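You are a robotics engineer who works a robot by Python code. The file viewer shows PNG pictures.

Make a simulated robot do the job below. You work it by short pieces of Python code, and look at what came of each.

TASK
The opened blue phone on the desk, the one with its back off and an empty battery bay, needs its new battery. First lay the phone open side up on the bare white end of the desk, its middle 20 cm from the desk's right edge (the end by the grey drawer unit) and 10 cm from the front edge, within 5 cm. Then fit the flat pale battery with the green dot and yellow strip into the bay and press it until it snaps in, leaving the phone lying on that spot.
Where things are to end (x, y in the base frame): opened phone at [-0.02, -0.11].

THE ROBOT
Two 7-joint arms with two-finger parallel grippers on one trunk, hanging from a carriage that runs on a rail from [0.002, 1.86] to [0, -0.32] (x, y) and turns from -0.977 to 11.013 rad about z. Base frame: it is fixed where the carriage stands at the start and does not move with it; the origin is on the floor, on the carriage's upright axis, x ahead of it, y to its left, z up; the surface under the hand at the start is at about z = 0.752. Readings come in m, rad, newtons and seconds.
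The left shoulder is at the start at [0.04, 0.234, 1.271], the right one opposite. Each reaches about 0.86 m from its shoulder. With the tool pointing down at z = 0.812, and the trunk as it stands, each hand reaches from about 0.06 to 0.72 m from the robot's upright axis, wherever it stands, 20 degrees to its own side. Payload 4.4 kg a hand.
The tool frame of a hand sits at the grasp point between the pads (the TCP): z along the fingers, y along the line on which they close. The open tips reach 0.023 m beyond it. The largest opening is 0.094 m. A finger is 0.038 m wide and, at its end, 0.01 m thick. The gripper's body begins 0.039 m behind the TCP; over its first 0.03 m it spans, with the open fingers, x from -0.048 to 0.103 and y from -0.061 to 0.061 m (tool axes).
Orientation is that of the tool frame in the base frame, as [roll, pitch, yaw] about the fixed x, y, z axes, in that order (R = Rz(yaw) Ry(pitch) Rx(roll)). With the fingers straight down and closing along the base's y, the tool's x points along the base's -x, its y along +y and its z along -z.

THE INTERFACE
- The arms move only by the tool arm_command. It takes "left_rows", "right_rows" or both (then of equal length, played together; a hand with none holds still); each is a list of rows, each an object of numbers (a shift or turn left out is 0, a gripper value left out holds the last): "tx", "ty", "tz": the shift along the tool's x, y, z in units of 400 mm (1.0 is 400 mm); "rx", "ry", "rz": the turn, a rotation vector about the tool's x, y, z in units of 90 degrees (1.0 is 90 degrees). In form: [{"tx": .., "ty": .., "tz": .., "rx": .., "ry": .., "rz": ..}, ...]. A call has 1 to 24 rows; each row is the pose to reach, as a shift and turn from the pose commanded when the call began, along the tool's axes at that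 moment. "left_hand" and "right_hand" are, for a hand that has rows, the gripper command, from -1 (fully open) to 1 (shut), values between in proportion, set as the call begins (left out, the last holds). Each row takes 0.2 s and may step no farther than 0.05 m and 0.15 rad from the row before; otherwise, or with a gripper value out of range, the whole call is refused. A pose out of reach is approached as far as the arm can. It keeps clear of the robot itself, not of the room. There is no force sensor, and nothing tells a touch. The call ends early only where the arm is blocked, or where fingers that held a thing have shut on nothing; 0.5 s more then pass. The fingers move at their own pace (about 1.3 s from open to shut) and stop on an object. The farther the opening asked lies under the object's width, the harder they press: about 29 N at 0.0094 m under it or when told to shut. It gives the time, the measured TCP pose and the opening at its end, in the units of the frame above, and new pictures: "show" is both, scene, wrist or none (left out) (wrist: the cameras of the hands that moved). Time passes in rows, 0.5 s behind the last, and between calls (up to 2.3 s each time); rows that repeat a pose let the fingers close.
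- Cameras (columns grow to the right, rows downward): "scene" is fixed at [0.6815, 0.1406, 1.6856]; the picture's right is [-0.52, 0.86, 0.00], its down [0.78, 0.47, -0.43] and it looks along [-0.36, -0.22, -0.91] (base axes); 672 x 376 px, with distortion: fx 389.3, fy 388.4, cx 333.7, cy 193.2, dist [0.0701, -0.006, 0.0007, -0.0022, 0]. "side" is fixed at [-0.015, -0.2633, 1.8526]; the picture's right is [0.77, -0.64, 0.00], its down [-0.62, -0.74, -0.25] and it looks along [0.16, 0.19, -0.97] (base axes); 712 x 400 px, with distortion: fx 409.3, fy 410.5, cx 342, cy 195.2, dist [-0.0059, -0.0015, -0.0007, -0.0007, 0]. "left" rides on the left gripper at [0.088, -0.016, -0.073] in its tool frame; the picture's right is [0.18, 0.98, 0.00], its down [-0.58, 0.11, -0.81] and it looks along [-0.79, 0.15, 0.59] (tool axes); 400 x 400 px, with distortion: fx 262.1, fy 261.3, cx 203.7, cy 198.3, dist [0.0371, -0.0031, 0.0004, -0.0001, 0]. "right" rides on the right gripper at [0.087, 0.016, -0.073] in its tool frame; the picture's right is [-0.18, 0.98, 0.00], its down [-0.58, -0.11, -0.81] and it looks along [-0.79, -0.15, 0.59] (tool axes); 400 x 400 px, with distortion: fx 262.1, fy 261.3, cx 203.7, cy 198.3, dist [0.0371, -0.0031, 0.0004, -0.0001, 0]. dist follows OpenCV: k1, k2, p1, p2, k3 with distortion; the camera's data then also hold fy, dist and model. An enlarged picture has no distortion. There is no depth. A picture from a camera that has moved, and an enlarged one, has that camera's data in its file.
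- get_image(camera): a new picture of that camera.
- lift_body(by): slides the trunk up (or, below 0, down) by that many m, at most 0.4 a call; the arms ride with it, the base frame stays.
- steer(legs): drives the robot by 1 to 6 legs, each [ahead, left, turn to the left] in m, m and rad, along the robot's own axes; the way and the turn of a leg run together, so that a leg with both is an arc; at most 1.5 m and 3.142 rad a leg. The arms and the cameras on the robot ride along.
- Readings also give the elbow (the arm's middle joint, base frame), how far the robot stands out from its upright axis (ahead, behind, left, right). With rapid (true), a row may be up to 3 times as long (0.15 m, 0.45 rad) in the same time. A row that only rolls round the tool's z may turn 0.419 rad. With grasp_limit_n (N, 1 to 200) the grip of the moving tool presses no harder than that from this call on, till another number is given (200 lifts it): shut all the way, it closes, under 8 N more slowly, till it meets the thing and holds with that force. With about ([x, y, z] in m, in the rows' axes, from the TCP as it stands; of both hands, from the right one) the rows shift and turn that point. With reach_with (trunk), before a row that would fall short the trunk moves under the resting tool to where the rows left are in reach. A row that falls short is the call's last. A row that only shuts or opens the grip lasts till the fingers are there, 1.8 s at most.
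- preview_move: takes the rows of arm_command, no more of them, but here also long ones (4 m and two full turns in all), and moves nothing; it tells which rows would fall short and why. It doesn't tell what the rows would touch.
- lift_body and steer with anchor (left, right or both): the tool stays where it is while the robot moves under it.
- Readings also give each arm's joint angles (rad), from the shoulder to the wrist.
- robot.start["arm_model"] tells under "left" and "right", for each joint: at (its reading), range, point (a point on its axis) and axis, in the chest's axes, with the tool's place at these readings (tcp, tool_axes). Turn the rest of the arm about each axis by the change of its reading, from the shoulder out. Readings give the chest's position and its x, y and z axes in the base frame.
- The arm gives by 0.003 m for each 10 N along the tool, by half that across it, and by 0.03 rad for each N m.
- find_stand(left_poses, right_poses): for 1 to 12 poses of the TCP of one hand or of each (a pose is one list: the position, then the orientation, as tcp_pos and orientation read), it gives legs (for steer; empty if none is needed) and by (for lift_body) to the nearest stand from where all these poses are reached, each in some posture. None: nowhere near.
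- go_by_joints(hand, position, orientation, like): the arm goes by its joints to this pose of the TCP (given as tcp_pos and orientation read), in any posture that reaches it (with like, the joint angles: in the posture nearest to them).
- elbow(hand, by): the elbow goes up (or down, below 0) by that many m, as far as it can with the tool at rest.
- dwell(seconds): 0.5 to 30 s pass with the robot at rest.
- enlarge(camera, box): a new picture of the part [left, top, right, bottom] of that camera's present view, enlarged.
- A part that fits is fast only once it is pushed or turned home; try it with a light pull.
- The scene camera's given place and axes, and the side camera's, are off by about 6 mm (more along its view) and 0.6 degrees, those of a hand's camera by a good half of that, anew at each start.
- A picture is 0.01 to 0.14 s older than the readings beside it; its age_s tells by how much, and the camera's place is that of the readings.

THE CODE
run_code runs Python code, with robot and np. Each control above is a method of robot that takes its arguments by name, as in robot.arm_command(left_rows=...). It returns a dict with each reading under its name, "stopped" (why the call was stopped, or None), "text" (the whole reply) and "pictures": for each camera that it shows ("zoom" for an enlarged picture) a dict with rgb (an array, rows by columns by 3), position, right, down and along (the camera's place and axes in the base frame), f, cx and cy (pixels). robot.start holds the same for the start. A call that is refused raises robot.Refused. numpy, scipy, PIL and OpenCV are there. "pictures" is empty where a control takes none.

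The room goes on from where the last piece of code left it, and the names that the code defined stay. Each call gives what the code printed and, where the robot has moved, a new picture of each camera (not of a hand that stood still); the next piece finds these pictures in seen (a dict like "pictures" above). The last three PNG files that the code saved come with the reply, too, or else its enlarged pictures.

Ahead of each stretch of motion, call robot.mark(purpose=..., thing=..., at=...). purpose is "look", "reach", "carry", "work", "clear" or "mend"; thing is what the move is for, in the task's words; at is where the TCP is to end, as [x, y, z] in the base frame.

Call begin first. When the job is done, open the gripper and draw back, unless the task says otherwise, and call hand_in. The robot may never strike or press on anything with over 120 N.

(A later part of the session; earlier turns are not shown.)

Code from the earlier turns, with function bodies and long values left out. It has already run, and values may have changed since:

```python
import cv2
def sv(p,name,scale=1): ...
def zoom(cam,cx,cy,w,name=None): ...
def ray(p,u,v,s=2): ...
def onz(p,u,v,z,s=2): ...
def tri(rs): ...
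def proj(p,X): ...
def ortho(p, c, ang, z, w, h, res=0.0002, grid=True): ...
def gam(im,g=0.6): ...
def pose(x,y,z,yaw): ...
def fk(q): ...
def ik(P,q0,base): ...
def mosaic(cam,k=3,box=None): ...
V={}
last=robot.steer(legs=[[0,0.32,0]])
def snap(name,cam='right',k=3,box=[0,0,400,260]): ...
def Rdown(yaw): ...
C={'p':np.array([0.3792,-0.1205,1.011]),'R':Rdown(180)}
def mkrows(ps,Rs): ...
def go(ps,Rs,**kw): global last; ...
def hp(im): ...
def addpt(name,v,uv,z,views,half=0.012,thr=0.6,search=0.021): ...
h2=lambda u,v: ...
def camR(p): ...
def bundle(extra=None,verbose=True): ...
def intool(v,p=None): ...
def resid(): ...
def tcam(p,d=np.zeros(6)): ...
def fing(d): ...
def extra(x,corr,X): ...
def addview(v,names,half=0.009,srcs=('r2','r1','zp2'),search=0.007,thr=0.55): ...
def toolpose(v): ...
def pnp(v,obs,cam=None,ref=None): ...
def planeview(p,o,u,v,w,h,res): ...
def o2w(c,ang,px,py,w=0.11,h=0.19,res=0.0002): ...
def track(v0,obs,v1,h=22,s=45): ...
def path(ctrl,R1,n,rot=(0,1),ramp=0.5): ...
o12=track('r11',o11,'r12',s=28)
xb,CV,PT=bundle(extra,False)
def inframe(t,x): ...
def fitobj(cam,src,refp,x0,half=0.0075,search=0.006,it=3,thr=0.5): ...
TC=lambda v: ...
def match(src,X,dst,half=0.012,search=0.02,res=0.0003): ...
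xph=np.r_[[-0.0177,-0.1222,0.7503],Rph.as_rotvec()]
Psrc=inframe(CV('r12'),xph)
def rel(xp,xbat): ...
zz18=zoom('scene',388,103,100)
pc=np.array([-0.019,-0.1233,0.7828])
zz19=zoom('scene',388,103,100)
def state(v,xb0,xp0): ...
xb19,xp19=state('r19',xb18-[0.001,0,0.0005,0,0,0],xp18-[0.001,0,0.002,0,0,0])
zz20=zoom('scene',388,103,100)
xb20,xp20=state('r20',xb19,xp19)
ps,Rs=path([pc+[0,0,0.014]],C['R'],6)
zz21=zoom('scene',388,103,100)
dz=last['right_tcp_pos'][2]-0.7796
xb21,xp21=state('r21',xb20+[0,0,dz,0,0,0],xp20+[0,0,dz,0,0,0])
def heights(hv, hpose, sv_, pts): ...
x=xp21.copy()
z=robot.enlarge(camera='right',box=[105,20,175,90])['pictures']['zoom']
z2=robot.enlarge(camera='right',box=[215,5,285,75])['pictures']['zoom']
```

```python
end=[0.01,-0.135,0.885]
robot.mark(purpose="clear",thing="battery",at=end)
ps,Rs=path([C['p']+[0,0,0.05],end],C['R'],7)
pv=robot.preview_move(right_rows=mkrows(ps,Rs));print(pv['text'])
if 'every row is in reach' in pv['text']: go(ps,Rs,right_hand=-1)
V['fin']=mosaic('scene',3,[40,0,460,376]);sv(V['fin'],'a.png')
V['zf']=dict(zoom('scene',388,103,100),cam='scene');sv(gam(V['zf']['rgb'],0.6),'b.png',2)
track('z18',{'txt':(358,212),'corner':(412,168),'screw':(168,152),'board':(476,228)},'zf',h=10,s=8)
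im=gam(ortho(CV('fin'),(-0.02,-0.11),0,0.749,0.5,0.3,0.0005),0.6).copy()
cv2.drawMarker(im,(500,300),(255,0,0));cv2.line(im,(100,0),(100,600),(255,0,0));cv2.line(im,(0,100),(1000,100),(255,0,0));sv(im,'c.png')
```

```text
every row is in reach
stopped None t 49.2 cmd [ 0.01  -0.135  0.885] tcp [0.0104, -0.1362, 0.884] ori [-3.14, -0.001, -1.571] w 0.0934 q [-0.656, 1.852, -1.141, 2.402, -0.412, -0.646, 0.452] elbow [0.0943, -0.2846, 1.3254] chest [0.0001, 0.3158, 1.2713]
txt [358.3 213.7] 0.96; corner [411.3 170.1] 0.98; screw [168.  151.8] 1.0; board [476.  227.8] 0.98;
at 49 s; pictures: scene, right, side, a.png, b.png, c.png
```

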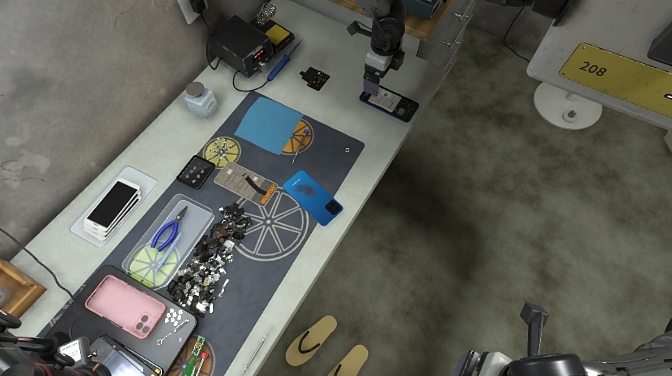

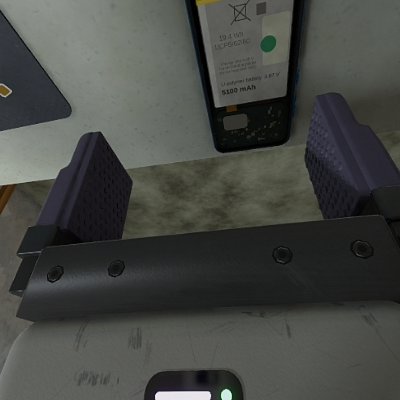

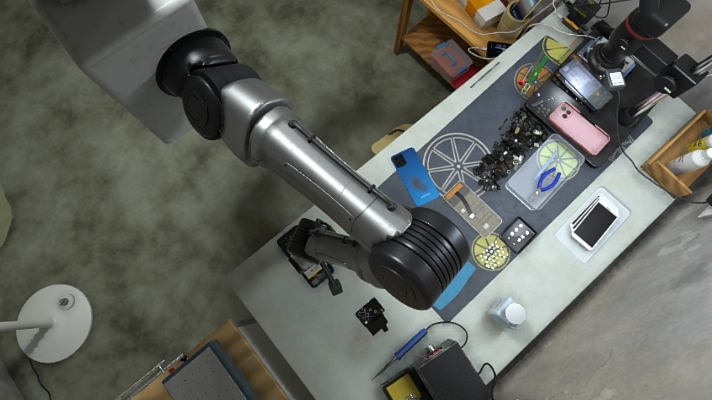

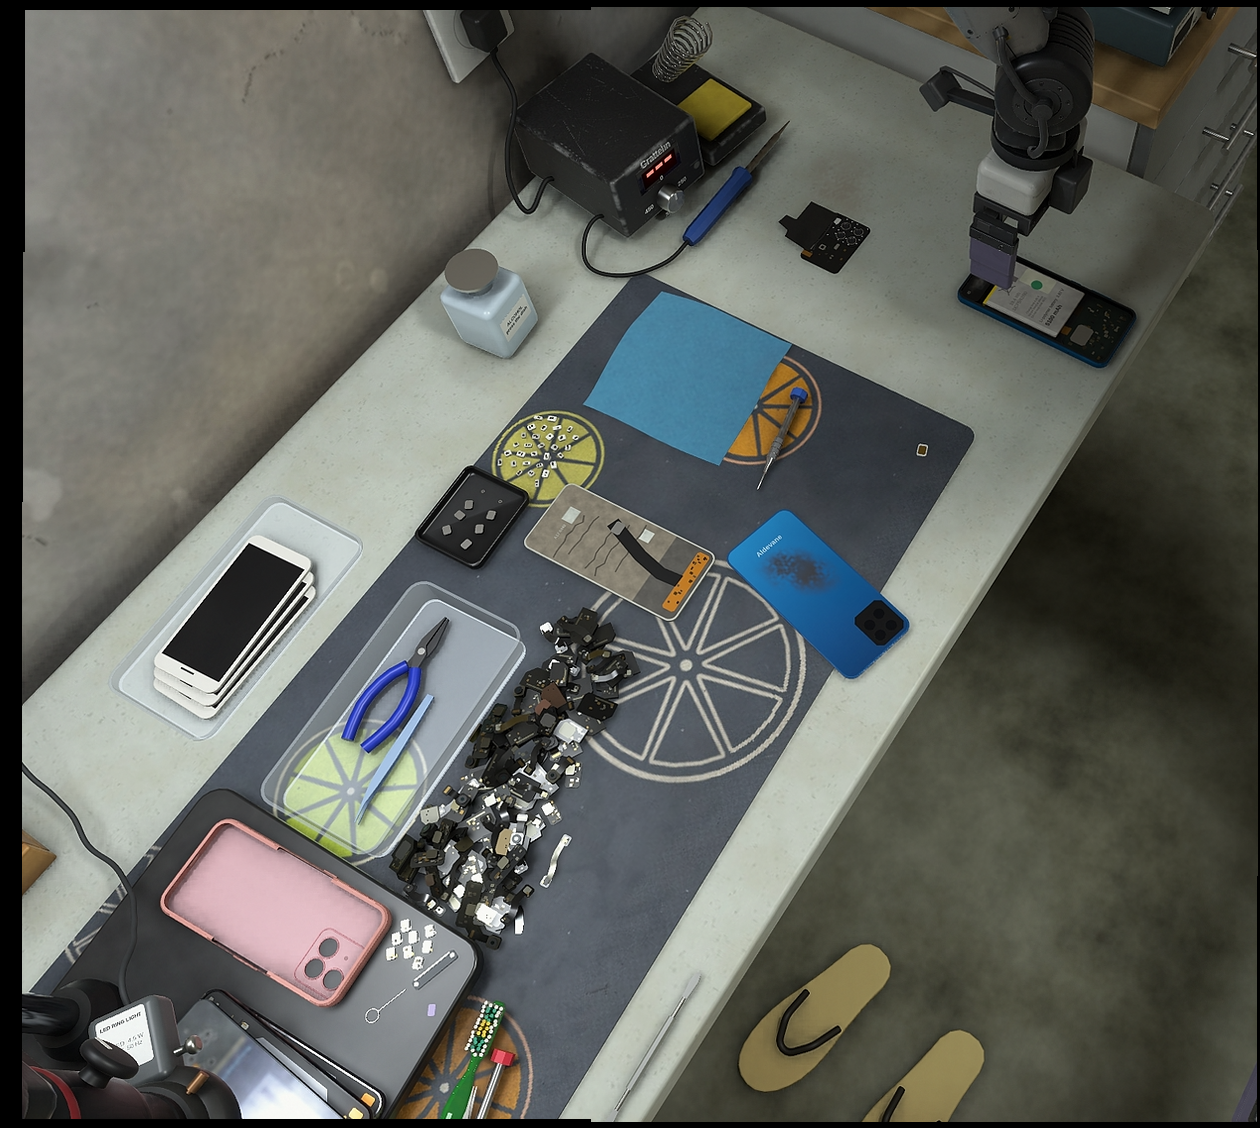

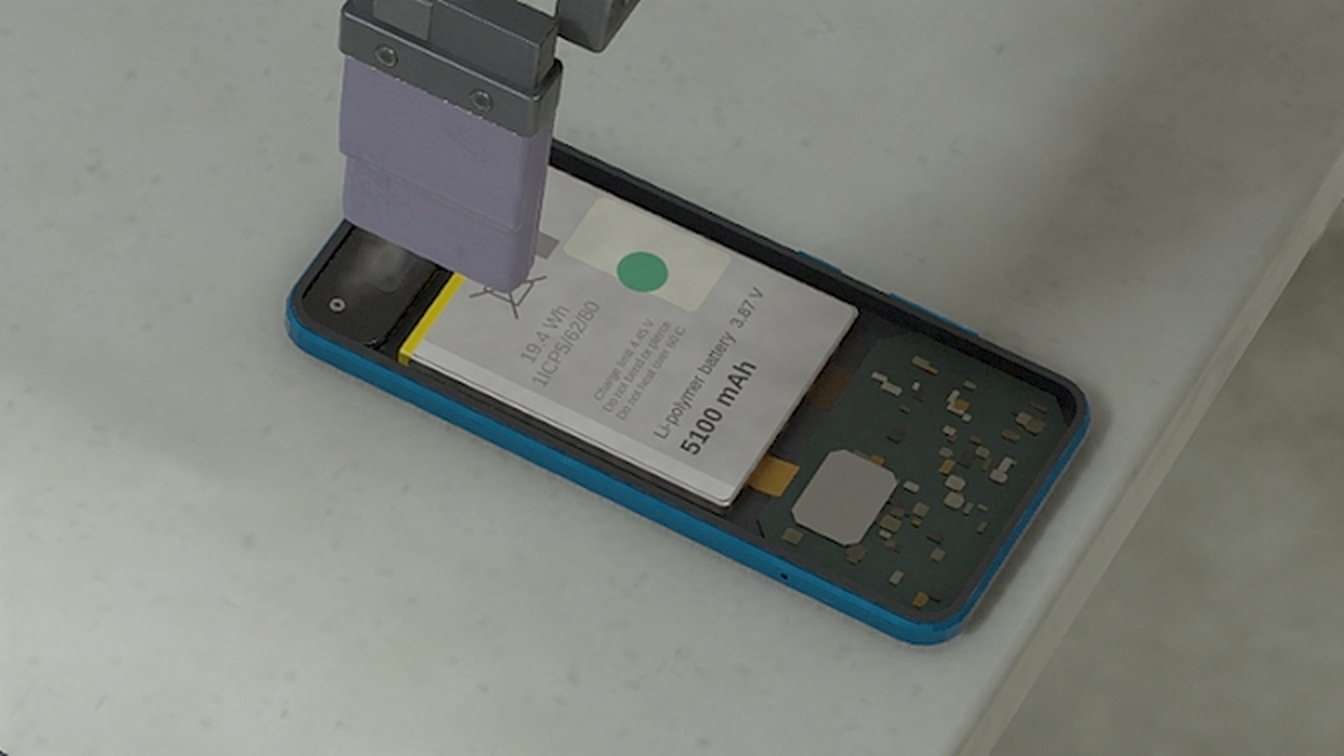

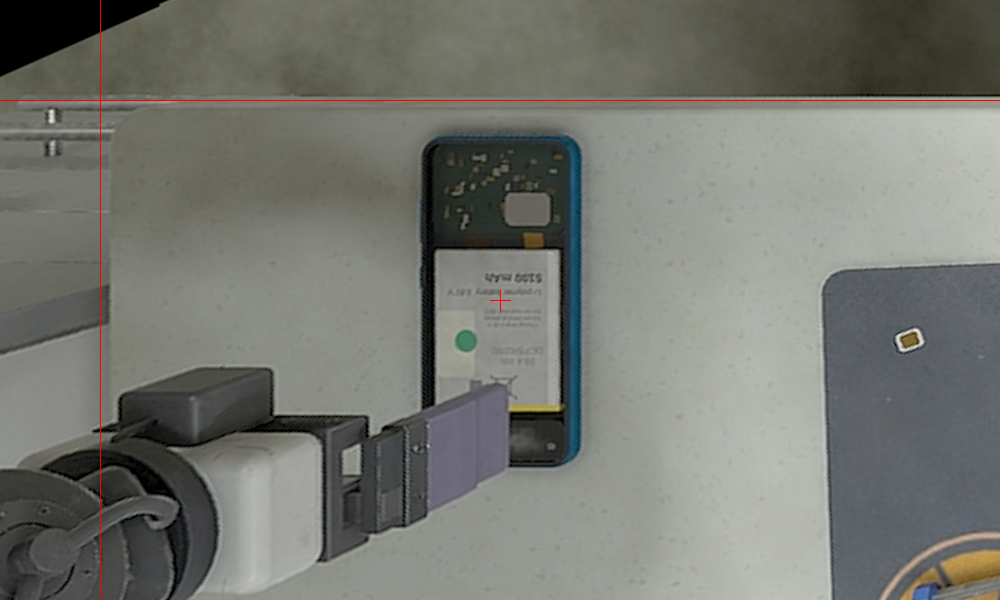

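Request:
hand_in()

```text
Handed in.
```

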